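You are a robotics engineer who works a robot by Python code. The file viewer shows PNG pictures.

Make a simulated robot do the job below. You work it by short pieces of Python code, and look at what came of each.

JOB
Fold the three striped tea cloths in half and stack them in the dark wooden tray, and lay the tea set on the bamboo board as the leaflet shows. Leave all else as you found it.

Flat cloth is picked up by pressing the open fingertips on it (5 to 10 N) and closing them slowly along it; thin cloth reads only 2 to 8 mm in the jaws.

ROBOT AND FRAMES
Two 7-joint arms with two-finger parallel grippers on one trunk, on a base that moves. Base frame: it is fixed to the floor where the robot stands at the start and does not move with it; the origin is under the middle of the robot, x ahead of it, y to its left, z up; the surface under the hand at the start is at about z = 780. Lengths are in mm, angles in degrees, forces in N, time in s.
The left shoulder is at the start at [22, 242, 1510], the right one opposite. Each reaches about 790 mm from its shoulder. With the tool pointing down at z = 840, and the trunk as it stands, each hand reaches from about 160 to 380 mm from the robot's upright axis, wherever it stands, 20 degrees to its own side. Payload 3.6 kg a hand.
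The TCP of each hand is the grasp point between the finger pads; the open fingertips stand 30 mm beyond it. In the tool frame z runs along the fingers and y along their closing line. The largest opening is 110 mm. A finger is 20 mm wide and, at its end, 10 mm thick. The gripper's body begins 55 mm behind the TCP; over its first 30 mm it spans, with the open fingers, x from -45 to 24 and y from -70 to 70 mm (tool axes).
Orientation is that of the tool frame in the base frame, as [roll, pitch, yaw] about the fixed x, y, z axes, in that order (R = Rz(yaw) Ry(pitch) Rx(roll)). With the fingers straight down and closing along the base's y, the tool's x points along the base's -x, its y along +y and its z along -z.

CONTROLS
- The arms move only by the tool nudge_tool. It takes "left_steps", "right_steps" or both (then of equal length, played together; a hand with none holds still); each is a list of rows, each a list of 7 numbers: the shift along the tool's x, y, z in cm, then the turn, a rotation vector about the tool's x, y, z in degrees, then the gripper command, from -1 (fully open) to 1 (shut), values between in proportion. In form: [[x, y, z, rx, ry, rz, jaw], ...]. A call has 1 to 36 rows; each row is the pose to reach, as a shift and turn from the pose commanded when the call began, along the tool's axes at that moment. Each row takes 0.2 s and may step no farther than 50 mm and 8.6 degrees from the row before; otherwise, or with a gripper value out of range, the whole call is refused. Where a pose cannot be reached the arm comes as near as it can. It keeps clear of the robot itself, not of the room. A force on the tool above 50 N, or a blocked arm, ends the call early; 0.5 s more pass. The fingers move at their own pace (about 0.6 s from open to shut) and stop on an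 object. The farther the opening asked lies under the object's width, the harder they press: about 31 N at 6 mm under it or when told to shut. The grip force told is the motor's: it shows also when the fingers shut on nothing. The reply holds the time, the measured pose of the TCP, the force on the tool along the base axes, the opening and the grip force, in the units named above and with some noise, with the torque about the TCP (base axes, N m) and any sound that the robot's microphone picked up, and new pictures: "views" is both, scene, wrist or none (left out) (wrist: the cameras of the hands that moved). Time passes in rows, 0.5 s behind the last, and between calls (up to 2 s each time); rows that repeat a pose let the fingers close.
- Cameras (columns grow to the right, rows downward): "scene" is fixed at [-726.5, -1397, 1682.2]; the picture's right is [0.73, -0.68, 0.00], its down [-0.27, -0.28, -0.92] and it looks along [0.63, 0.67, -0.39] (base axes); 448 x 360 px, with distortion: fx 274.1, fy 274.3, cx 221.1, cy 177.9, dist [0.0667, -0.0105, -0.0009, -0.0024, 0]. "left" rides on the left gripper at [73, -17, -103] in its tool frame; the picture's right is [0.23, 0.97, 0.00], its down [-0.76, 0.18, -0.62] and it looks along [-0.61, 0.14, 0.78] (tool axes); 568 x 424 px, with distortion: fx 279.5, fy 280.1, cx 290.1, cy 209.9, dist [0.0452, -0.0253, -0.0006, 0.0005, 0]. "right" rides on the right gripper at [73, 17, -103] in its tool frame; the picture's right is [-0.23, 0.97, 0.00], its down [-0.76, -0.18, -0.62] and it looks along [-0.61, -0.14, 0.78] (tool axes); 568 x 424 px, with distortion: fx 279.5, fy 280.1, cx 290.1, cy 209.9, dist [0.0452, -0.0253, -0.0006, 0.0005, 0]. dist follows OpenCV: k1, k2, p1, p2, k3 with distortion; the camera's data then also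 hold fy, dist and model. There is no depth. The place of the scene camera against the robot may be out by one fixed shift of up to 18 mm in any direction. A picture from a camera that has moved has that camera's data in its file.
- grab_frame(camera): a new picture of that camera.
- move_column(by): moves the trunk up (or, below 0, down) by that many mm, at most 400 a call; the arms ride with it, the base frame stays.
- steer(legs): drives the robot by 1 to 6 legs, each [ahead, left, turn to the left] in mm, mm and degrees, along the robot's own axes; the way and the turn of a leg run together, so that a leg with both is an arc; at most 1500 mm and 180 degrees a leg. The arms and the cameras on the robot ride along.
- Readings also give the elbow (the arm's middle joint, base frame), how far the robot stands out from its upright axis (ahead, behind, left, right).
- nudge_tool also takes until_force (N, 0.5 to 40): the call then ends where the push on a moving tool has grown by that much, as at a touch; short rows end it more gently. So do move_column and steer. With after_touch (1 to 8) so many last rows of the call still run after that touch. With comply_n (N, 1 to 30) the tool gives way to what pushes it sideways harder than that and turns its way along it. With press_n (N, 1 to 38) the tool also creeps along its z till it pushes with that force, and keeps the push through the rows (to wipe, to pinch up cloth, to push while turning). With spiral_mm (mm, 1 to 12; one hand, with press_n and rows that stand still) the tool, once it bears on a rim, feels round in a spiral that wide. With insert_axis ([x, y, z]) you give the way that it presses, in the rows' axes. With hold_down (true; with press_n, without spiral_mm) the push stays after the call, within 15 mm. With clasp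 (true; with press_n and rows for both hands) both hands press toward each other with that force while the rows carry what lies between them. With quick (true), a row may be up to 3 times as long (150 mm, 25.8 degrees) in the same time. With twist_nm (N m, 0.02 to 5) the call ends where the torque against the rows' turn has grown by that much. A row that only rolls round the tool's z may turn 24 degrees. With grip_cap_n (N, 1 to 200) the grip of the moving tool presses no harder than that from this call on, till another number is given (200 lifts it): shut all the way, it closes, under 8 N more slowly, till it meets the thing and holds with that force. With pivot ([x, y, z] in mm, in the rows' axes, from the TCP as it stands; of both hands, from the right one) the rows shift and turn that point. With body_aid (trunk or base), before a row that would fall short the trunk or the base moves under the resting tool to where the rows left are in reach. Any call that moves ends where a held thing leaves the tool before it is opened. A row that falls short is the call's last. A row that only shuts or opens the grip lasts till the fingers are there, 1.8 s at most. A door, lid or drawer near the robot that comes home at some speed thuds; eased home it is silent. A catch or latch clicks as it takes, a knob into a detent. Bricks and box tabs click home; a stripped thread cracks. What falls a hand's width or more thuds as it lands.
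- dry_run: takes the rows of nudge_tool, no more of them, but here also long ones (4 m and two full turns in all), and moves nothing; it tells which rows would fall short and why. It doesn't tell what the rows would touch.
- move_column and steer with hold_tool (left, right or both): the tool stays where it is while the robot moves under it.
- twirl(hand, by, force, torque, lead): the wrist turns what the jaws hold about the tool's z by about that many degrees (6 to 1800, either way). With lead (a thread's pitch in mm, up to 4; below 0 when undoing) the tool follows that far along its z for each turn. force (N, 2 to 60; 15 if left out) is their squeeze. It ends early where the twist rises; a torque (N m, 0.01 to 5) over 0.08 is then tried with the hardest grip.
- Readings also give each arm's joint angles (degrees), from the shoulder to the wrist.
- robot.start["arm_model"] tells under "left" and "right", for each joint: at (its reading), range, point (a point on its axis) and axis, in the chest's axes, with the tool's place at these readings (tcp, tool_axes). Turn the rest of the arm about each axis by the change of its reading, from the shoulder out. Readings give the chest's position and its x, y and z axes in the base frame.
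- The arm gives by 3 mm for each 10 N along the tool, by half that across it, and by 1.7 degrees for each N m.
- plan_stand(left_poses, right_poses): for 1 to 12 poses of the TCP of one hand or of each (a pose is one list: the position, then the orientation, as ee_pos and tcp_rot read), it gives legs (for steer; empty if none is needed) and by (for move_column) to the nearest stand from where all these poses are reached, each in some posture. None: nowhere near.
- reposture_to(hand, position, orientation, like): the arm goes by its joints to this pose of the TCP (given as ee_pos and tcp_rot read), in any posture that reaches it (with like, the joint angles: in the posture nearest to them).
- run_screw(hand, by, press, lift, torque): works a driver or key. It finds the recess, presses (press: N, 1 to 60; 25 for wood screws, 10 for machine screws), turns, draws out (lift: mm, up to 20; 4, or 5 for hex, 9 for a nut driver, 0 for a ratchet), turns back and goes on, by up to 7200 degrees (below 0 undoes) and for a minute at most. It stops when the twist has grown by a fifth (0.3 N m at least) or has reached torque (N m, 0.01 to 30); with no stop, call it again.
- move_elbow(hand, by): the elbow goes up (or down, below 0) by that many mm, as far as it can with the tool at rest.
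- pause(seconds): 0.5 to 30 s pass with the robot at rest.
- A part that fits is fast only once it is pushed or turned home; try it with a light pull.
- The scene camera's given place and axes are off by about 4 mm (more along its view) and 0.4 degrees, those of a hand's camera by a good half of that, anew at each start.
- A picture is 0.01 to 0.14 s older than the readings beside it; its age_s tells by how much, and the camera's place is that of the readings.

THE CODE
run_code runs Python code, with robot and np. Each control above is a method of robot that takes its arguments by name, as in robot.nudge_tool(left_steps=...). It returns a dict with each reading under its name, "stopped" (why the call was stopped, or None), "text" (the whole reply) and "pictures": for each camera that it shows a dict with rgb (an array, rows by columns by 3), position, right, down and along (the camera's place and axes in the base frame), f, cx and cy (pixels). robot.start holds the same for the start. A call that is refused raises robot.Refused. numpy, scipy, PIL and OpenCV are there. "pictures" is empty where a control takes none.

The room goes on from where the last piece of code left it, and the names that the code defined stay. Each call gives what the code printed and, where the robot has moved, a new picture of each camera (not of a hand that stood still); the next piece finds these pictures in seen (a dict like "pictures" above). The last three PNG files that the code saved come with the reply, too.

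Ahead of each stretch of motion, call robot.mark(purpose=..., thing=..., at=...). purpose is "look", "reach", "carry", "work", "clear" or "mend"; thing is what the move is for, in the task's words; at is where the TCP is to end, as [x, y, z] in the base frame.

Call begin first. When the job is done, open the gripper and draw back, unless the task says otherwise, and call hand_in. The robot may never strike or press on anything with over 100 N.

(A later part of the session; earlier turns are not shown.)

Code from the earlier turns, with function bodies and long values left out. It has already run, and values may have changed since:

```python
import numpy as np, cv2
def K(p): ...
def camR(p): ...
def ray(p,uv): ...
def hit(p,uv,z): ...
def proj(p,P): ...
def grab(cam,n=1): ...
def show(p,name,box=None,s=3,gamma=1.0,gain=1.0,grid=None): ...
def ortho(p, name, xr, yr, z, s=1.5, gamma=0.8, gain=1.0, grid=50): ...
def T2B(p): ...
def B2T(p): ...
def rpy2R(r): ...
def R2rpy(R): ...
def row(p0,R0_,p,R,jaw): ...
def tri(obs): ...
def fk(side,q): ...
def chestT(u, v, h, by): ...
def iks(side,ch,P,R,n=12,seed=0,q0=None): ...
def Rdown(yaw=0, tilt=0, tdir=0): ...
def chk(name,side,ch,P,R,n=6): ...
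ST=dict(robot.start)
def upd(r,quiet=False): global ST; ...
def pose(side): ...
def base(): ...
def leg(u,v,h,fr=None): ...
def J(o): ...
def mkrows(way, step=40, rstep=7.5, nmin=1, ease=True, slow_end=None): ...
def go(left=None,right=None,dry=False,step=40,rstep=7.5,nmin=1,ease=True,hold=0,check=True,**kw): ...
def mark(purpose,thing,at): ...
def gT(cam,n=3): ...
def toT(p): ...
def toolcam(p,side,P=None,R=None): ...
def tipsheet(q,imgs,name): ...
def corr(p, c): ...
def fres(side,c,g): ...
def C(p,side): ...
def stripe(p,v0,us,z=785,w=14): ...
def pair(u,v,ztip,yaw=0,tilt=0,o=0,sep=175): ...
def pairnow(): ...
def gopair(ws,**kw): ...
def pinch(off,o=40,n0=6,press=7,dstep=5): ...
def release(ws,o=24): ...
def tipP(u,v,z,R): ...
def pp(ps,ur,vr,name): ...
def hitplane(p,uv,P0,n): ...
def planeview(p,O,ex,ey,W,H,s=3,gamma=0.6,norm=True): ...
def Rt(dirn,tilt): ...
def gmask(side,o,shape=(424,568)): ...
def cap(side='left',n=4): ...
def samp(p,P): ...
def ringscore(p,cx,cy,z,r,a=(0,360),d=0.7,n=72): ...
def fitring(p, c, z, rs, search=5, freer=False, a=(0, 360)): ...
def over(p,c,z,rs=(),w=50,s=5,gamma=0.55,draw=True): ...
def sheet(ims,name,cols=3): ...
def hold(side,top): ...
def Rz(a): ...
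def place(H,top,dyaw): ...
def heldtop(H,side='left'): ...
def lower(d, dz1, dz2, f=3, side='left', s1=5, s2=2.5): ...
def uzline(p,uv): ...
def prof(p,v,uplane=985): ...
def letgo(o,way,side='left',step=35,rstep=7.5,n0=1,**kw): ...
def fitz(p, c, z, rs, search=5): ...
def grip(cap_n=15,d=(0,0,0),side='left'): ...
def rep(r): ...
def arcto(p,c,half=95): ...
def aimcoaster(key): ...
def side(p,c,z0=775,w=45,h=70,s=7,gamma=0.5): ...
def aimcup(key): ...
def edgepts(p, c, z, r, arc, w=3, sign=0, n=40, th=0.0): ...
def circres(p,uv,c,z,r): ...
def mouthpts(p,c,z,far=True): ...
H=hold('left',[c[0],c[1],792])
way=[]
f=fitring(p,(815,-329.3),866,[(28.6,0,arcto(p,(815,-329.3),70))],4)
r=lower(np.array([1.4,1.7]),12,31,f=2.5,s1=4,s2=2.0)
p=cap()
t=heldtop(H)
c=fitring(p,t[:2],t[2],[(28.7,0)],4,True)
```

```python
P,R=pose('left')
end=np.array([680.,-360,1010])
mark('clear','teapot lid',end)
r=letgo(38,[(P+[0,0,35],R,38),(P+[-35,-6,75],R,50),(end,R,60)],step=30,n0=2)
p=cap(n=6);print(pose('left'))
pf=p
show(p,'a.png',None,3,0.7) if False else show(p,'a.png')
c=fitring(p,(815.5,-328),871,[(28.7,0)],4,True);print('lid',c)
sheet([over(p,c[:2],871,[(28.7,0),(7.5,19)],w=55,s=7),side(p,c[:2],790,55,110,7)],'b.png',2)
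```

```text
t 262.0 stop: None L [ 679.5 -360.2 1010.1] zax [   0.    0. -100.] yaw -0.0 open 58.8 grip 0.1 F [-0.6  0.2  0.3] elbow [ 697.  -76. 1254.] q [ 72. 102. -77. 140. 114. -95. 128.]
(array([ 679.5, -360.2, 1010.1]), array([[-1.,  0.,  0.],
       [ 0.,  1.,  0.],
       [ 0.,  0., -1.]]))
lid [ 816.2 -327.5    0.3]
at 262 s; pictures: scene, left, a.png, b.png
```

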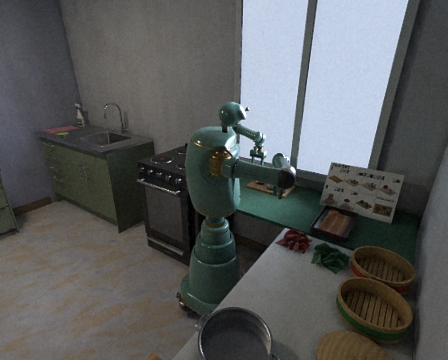

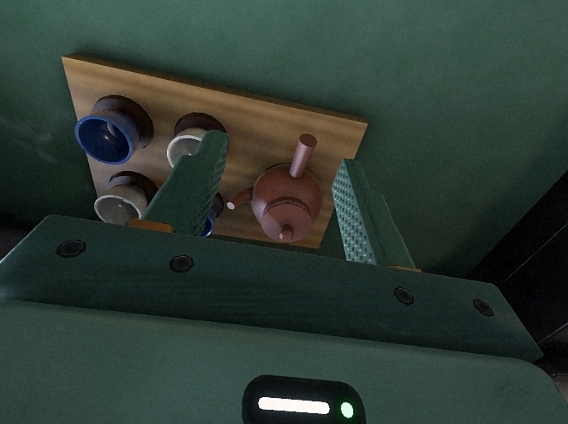

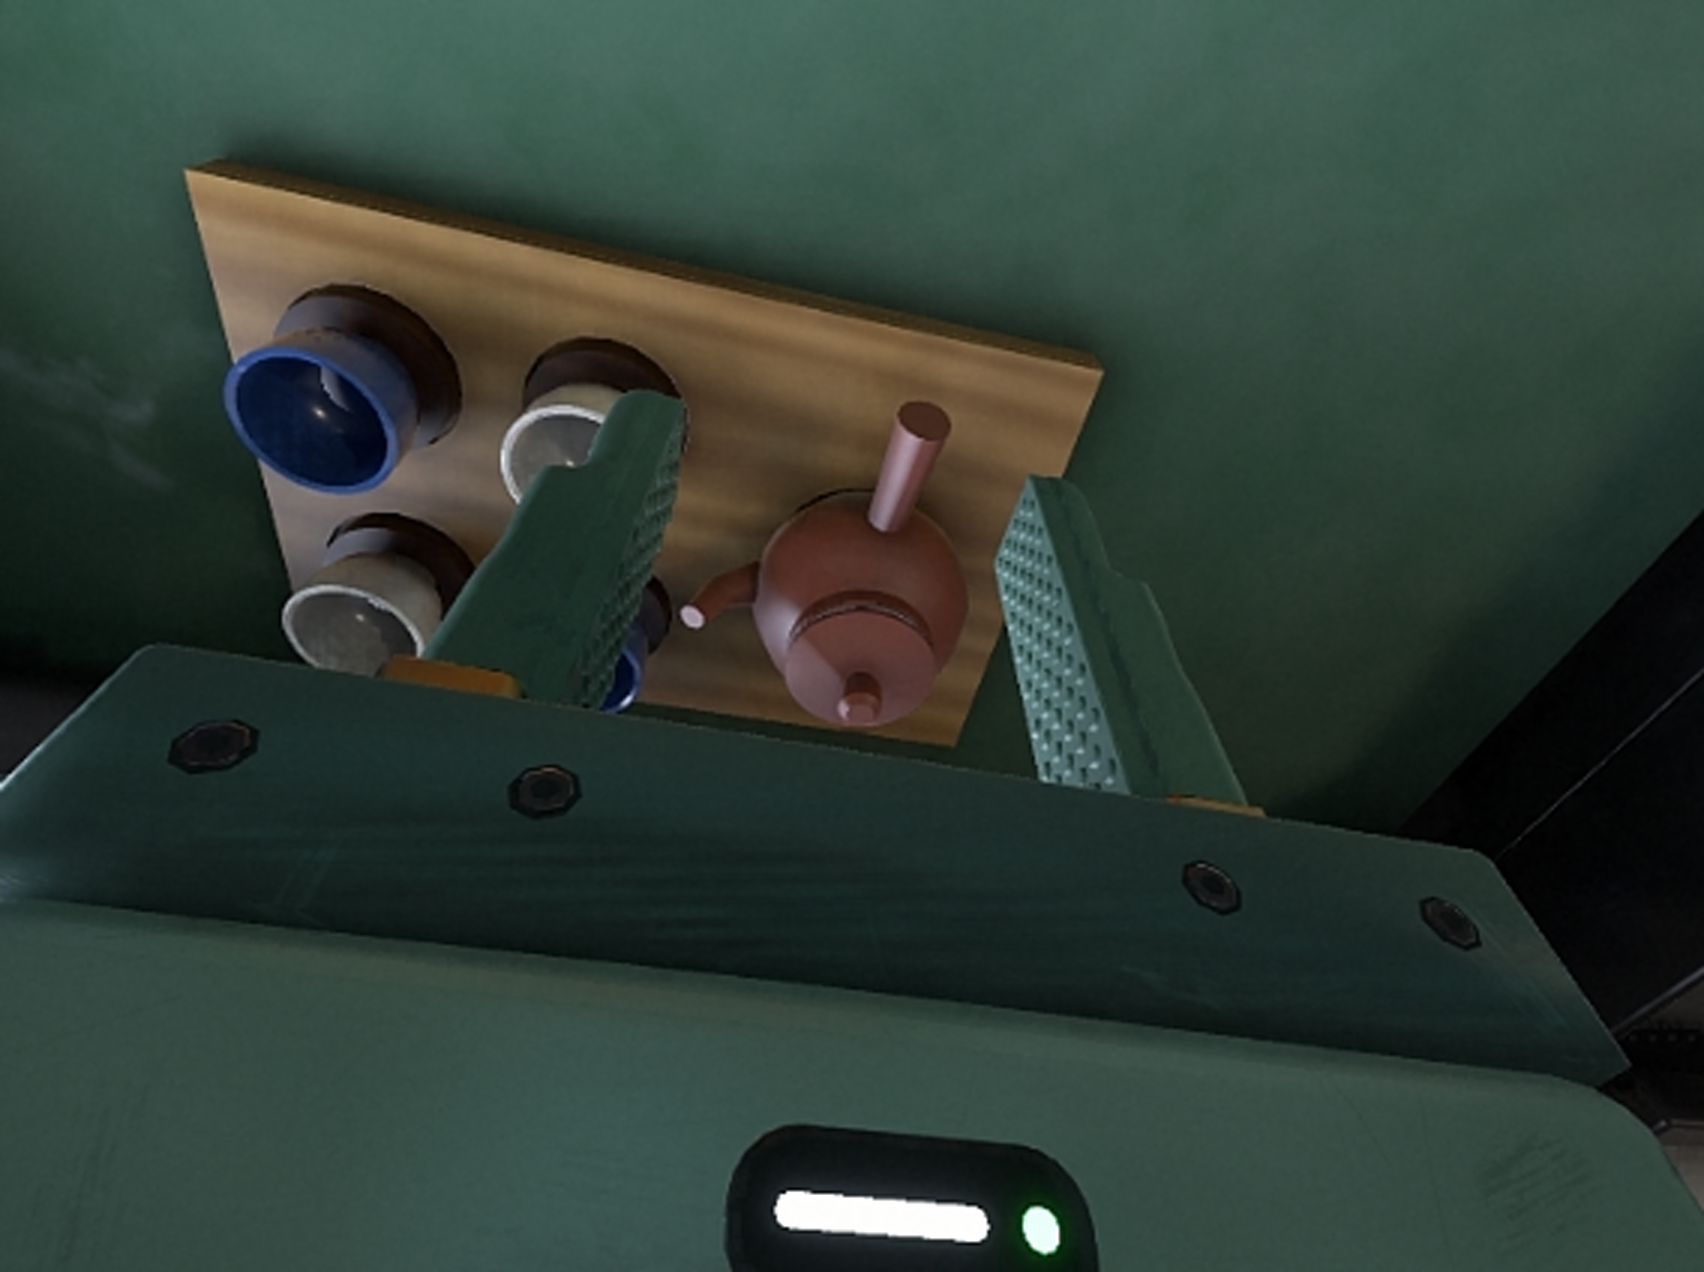

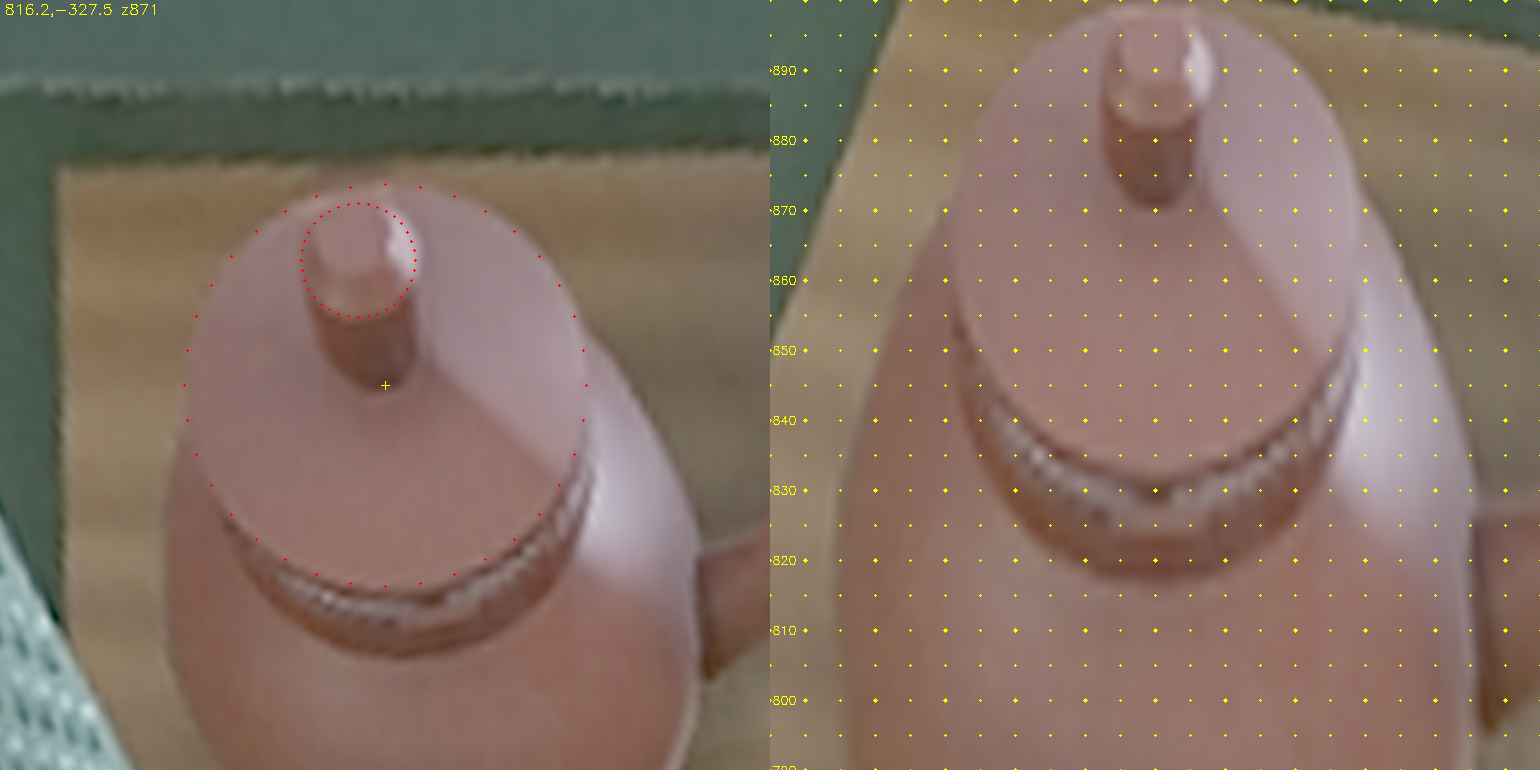

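```python
from PIL import Image
s=np.mean([robot.grab_frame(camera='scene')['pictures']['scene']['rgb'].astype(float) for _ in range(8)],0)
s0=robot.start['pictures']['scene']['rgb'].astype(float)
def up(a,box,k,g=0.65):
    a=a[box[1]:box[3],box[0]:box[2]];a=(255*(a/255)**g).astype(np.uint8);return cv2.resize(a,None,fx=k,fy=k,interpolation=cv2.INTER_CUBIC)
Image.fromarray(np.vstack([up(s0,(130,130,448,300),4),up(s,(130,130,448,300),4)])).save('a.png')
pr=np.mean([robot.grab_frame(camera='right')['pictures']['right']['rgb'].astype(float) for _ in range(6)],0)
Image.fromarray(up(pr,(0,0,568,424),2)).save('b.png')
Image.fromarray(up(s,(290,150,420,255),10)).save('c.png')
print(pose('right'),ST['left_opening'],ST['right_opening'])
```

```text
(array([ 350.2, -667.1,  999.6]), array([[-0.9,  0.5, -0. ],
       [ 0.5,  0.9,  0. ],
       [ 0. , -0. , -1. ]])) 58.8 40.1
at 262 s; pictures: a.png, b.png, c.png
```

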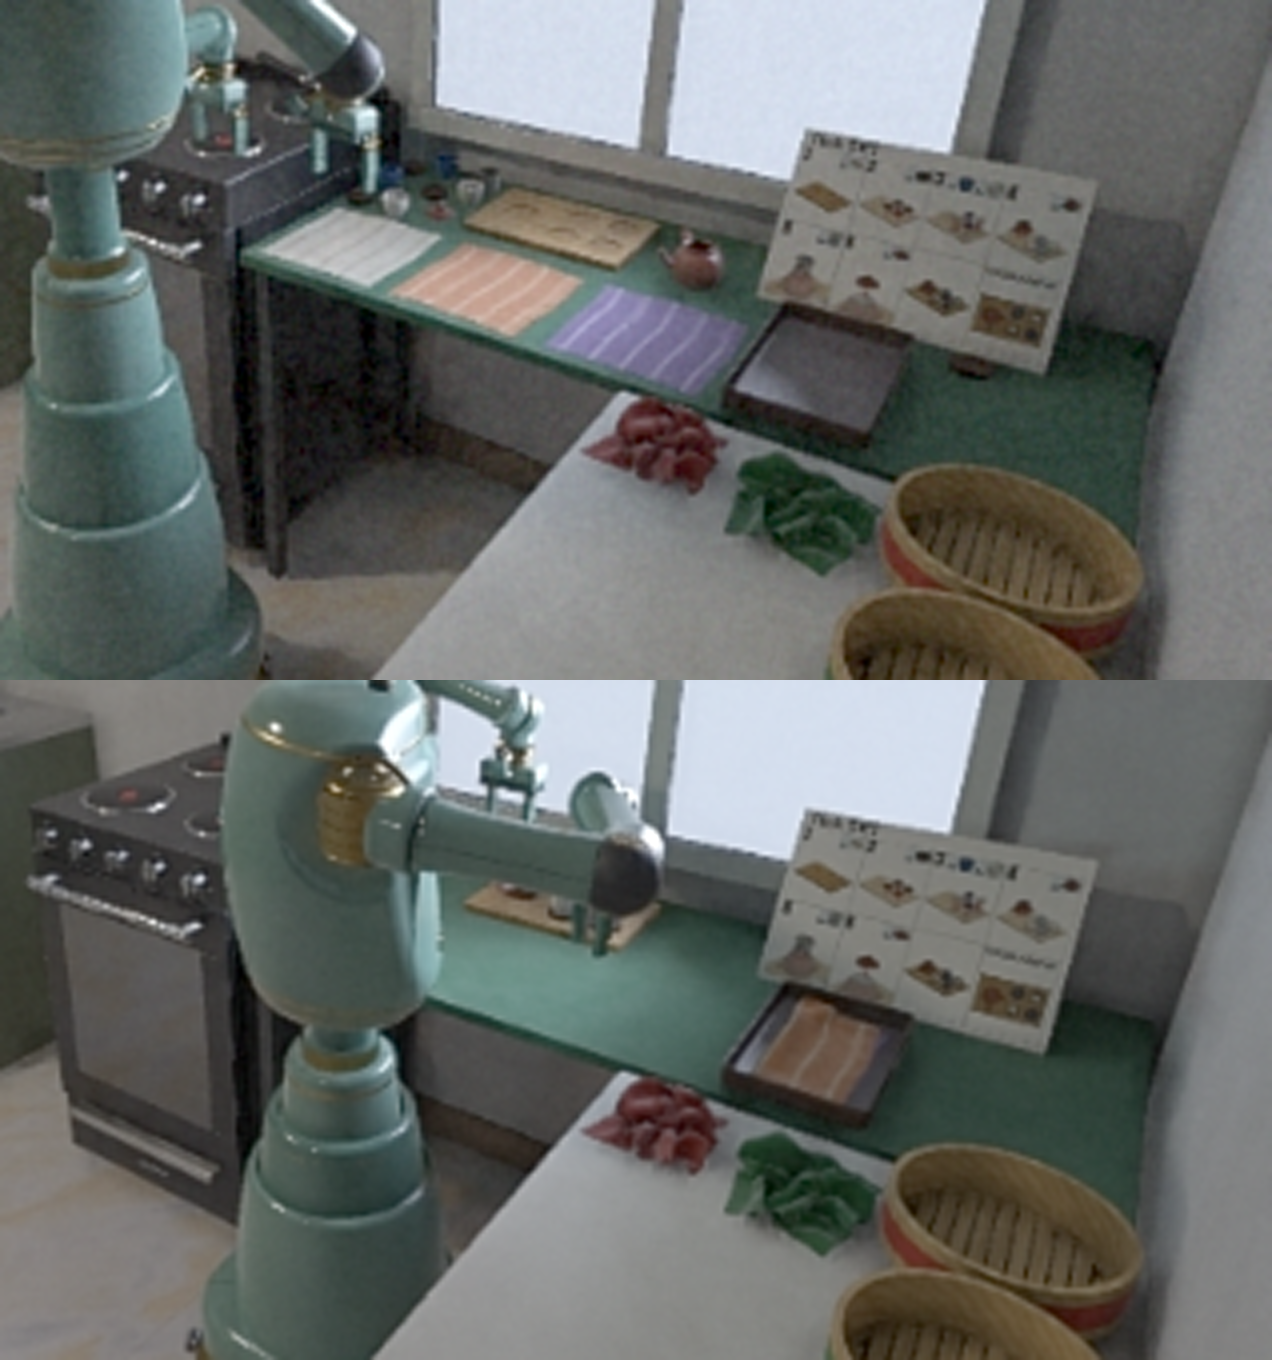

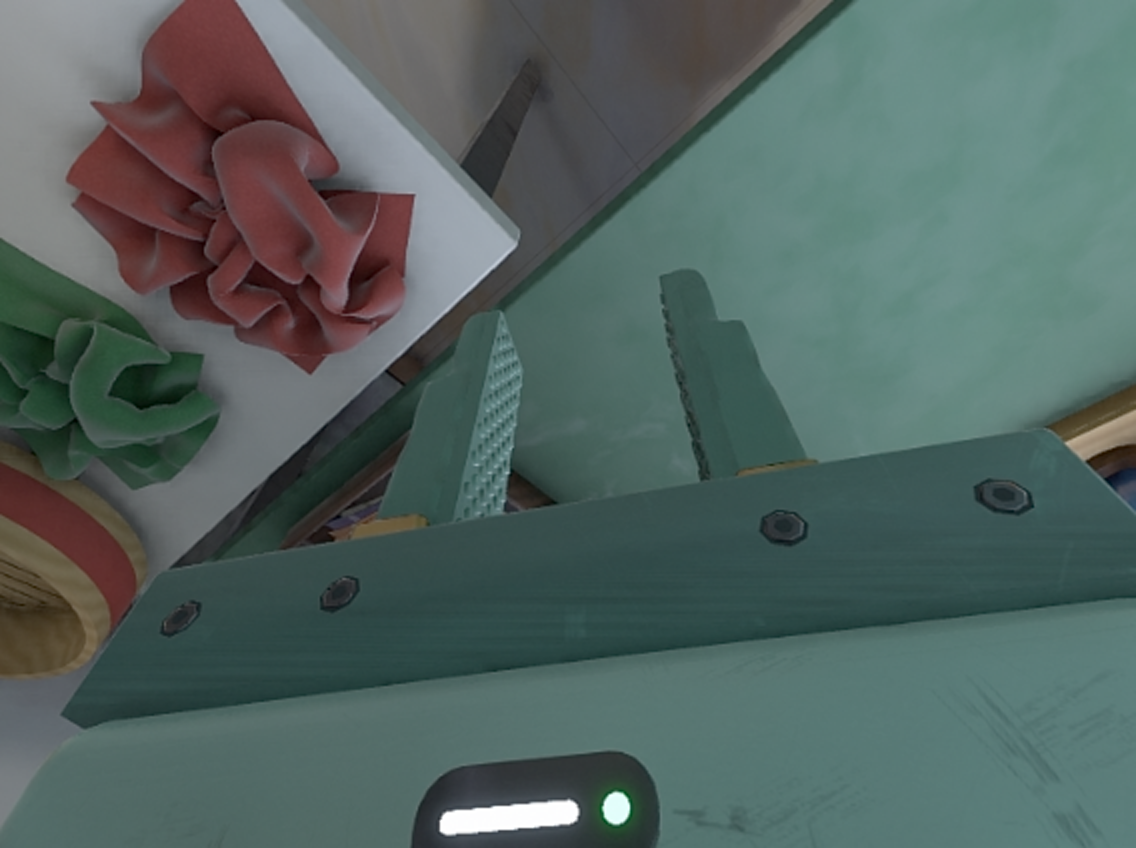

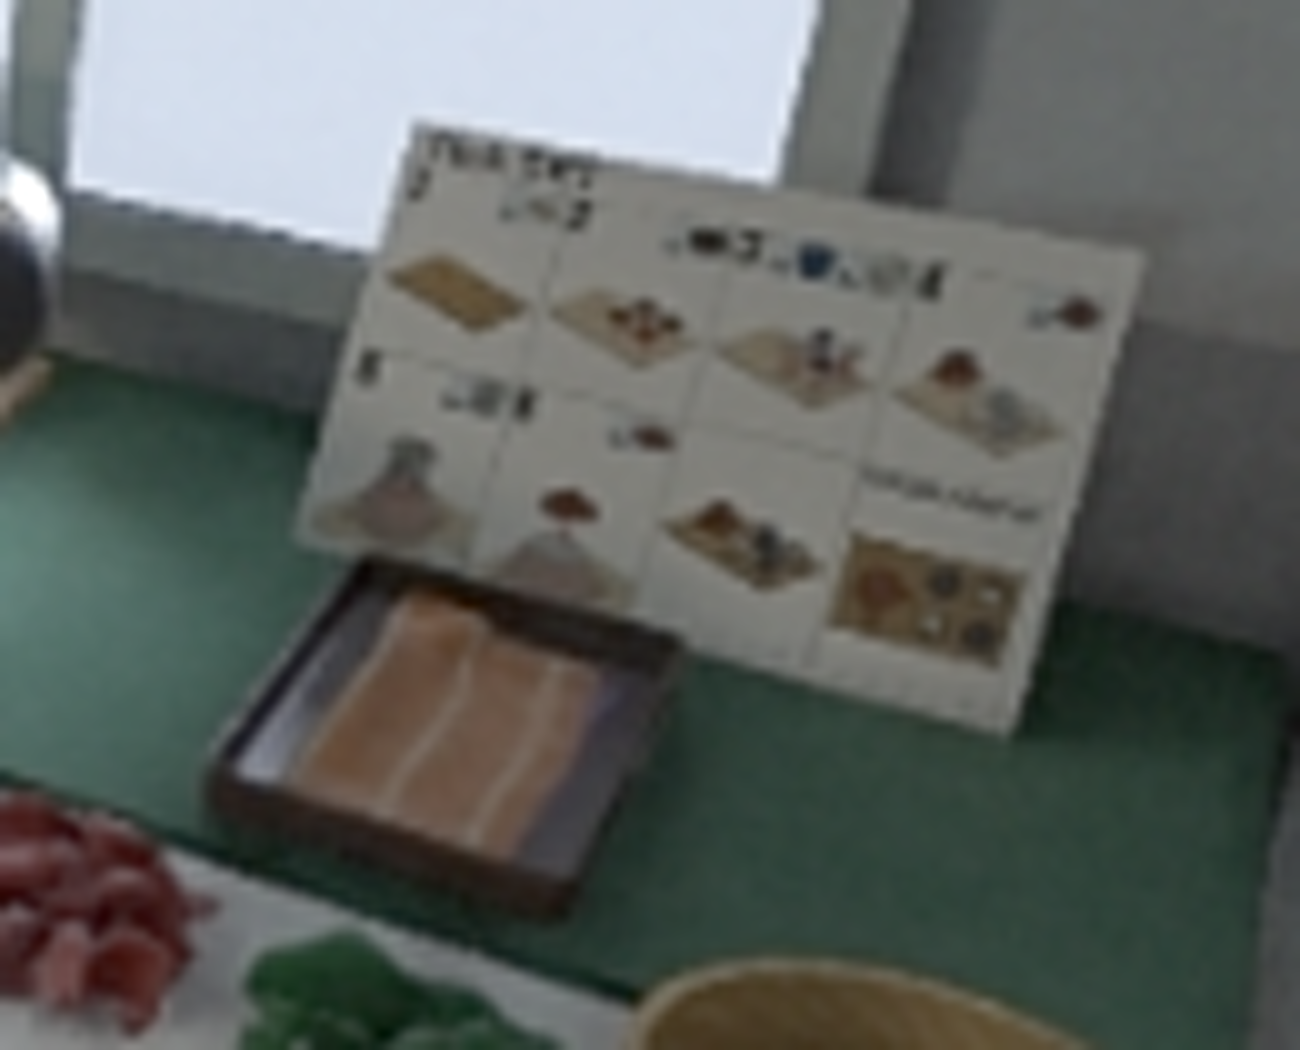

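Request:
hand_in()

```text
Handed in.
```

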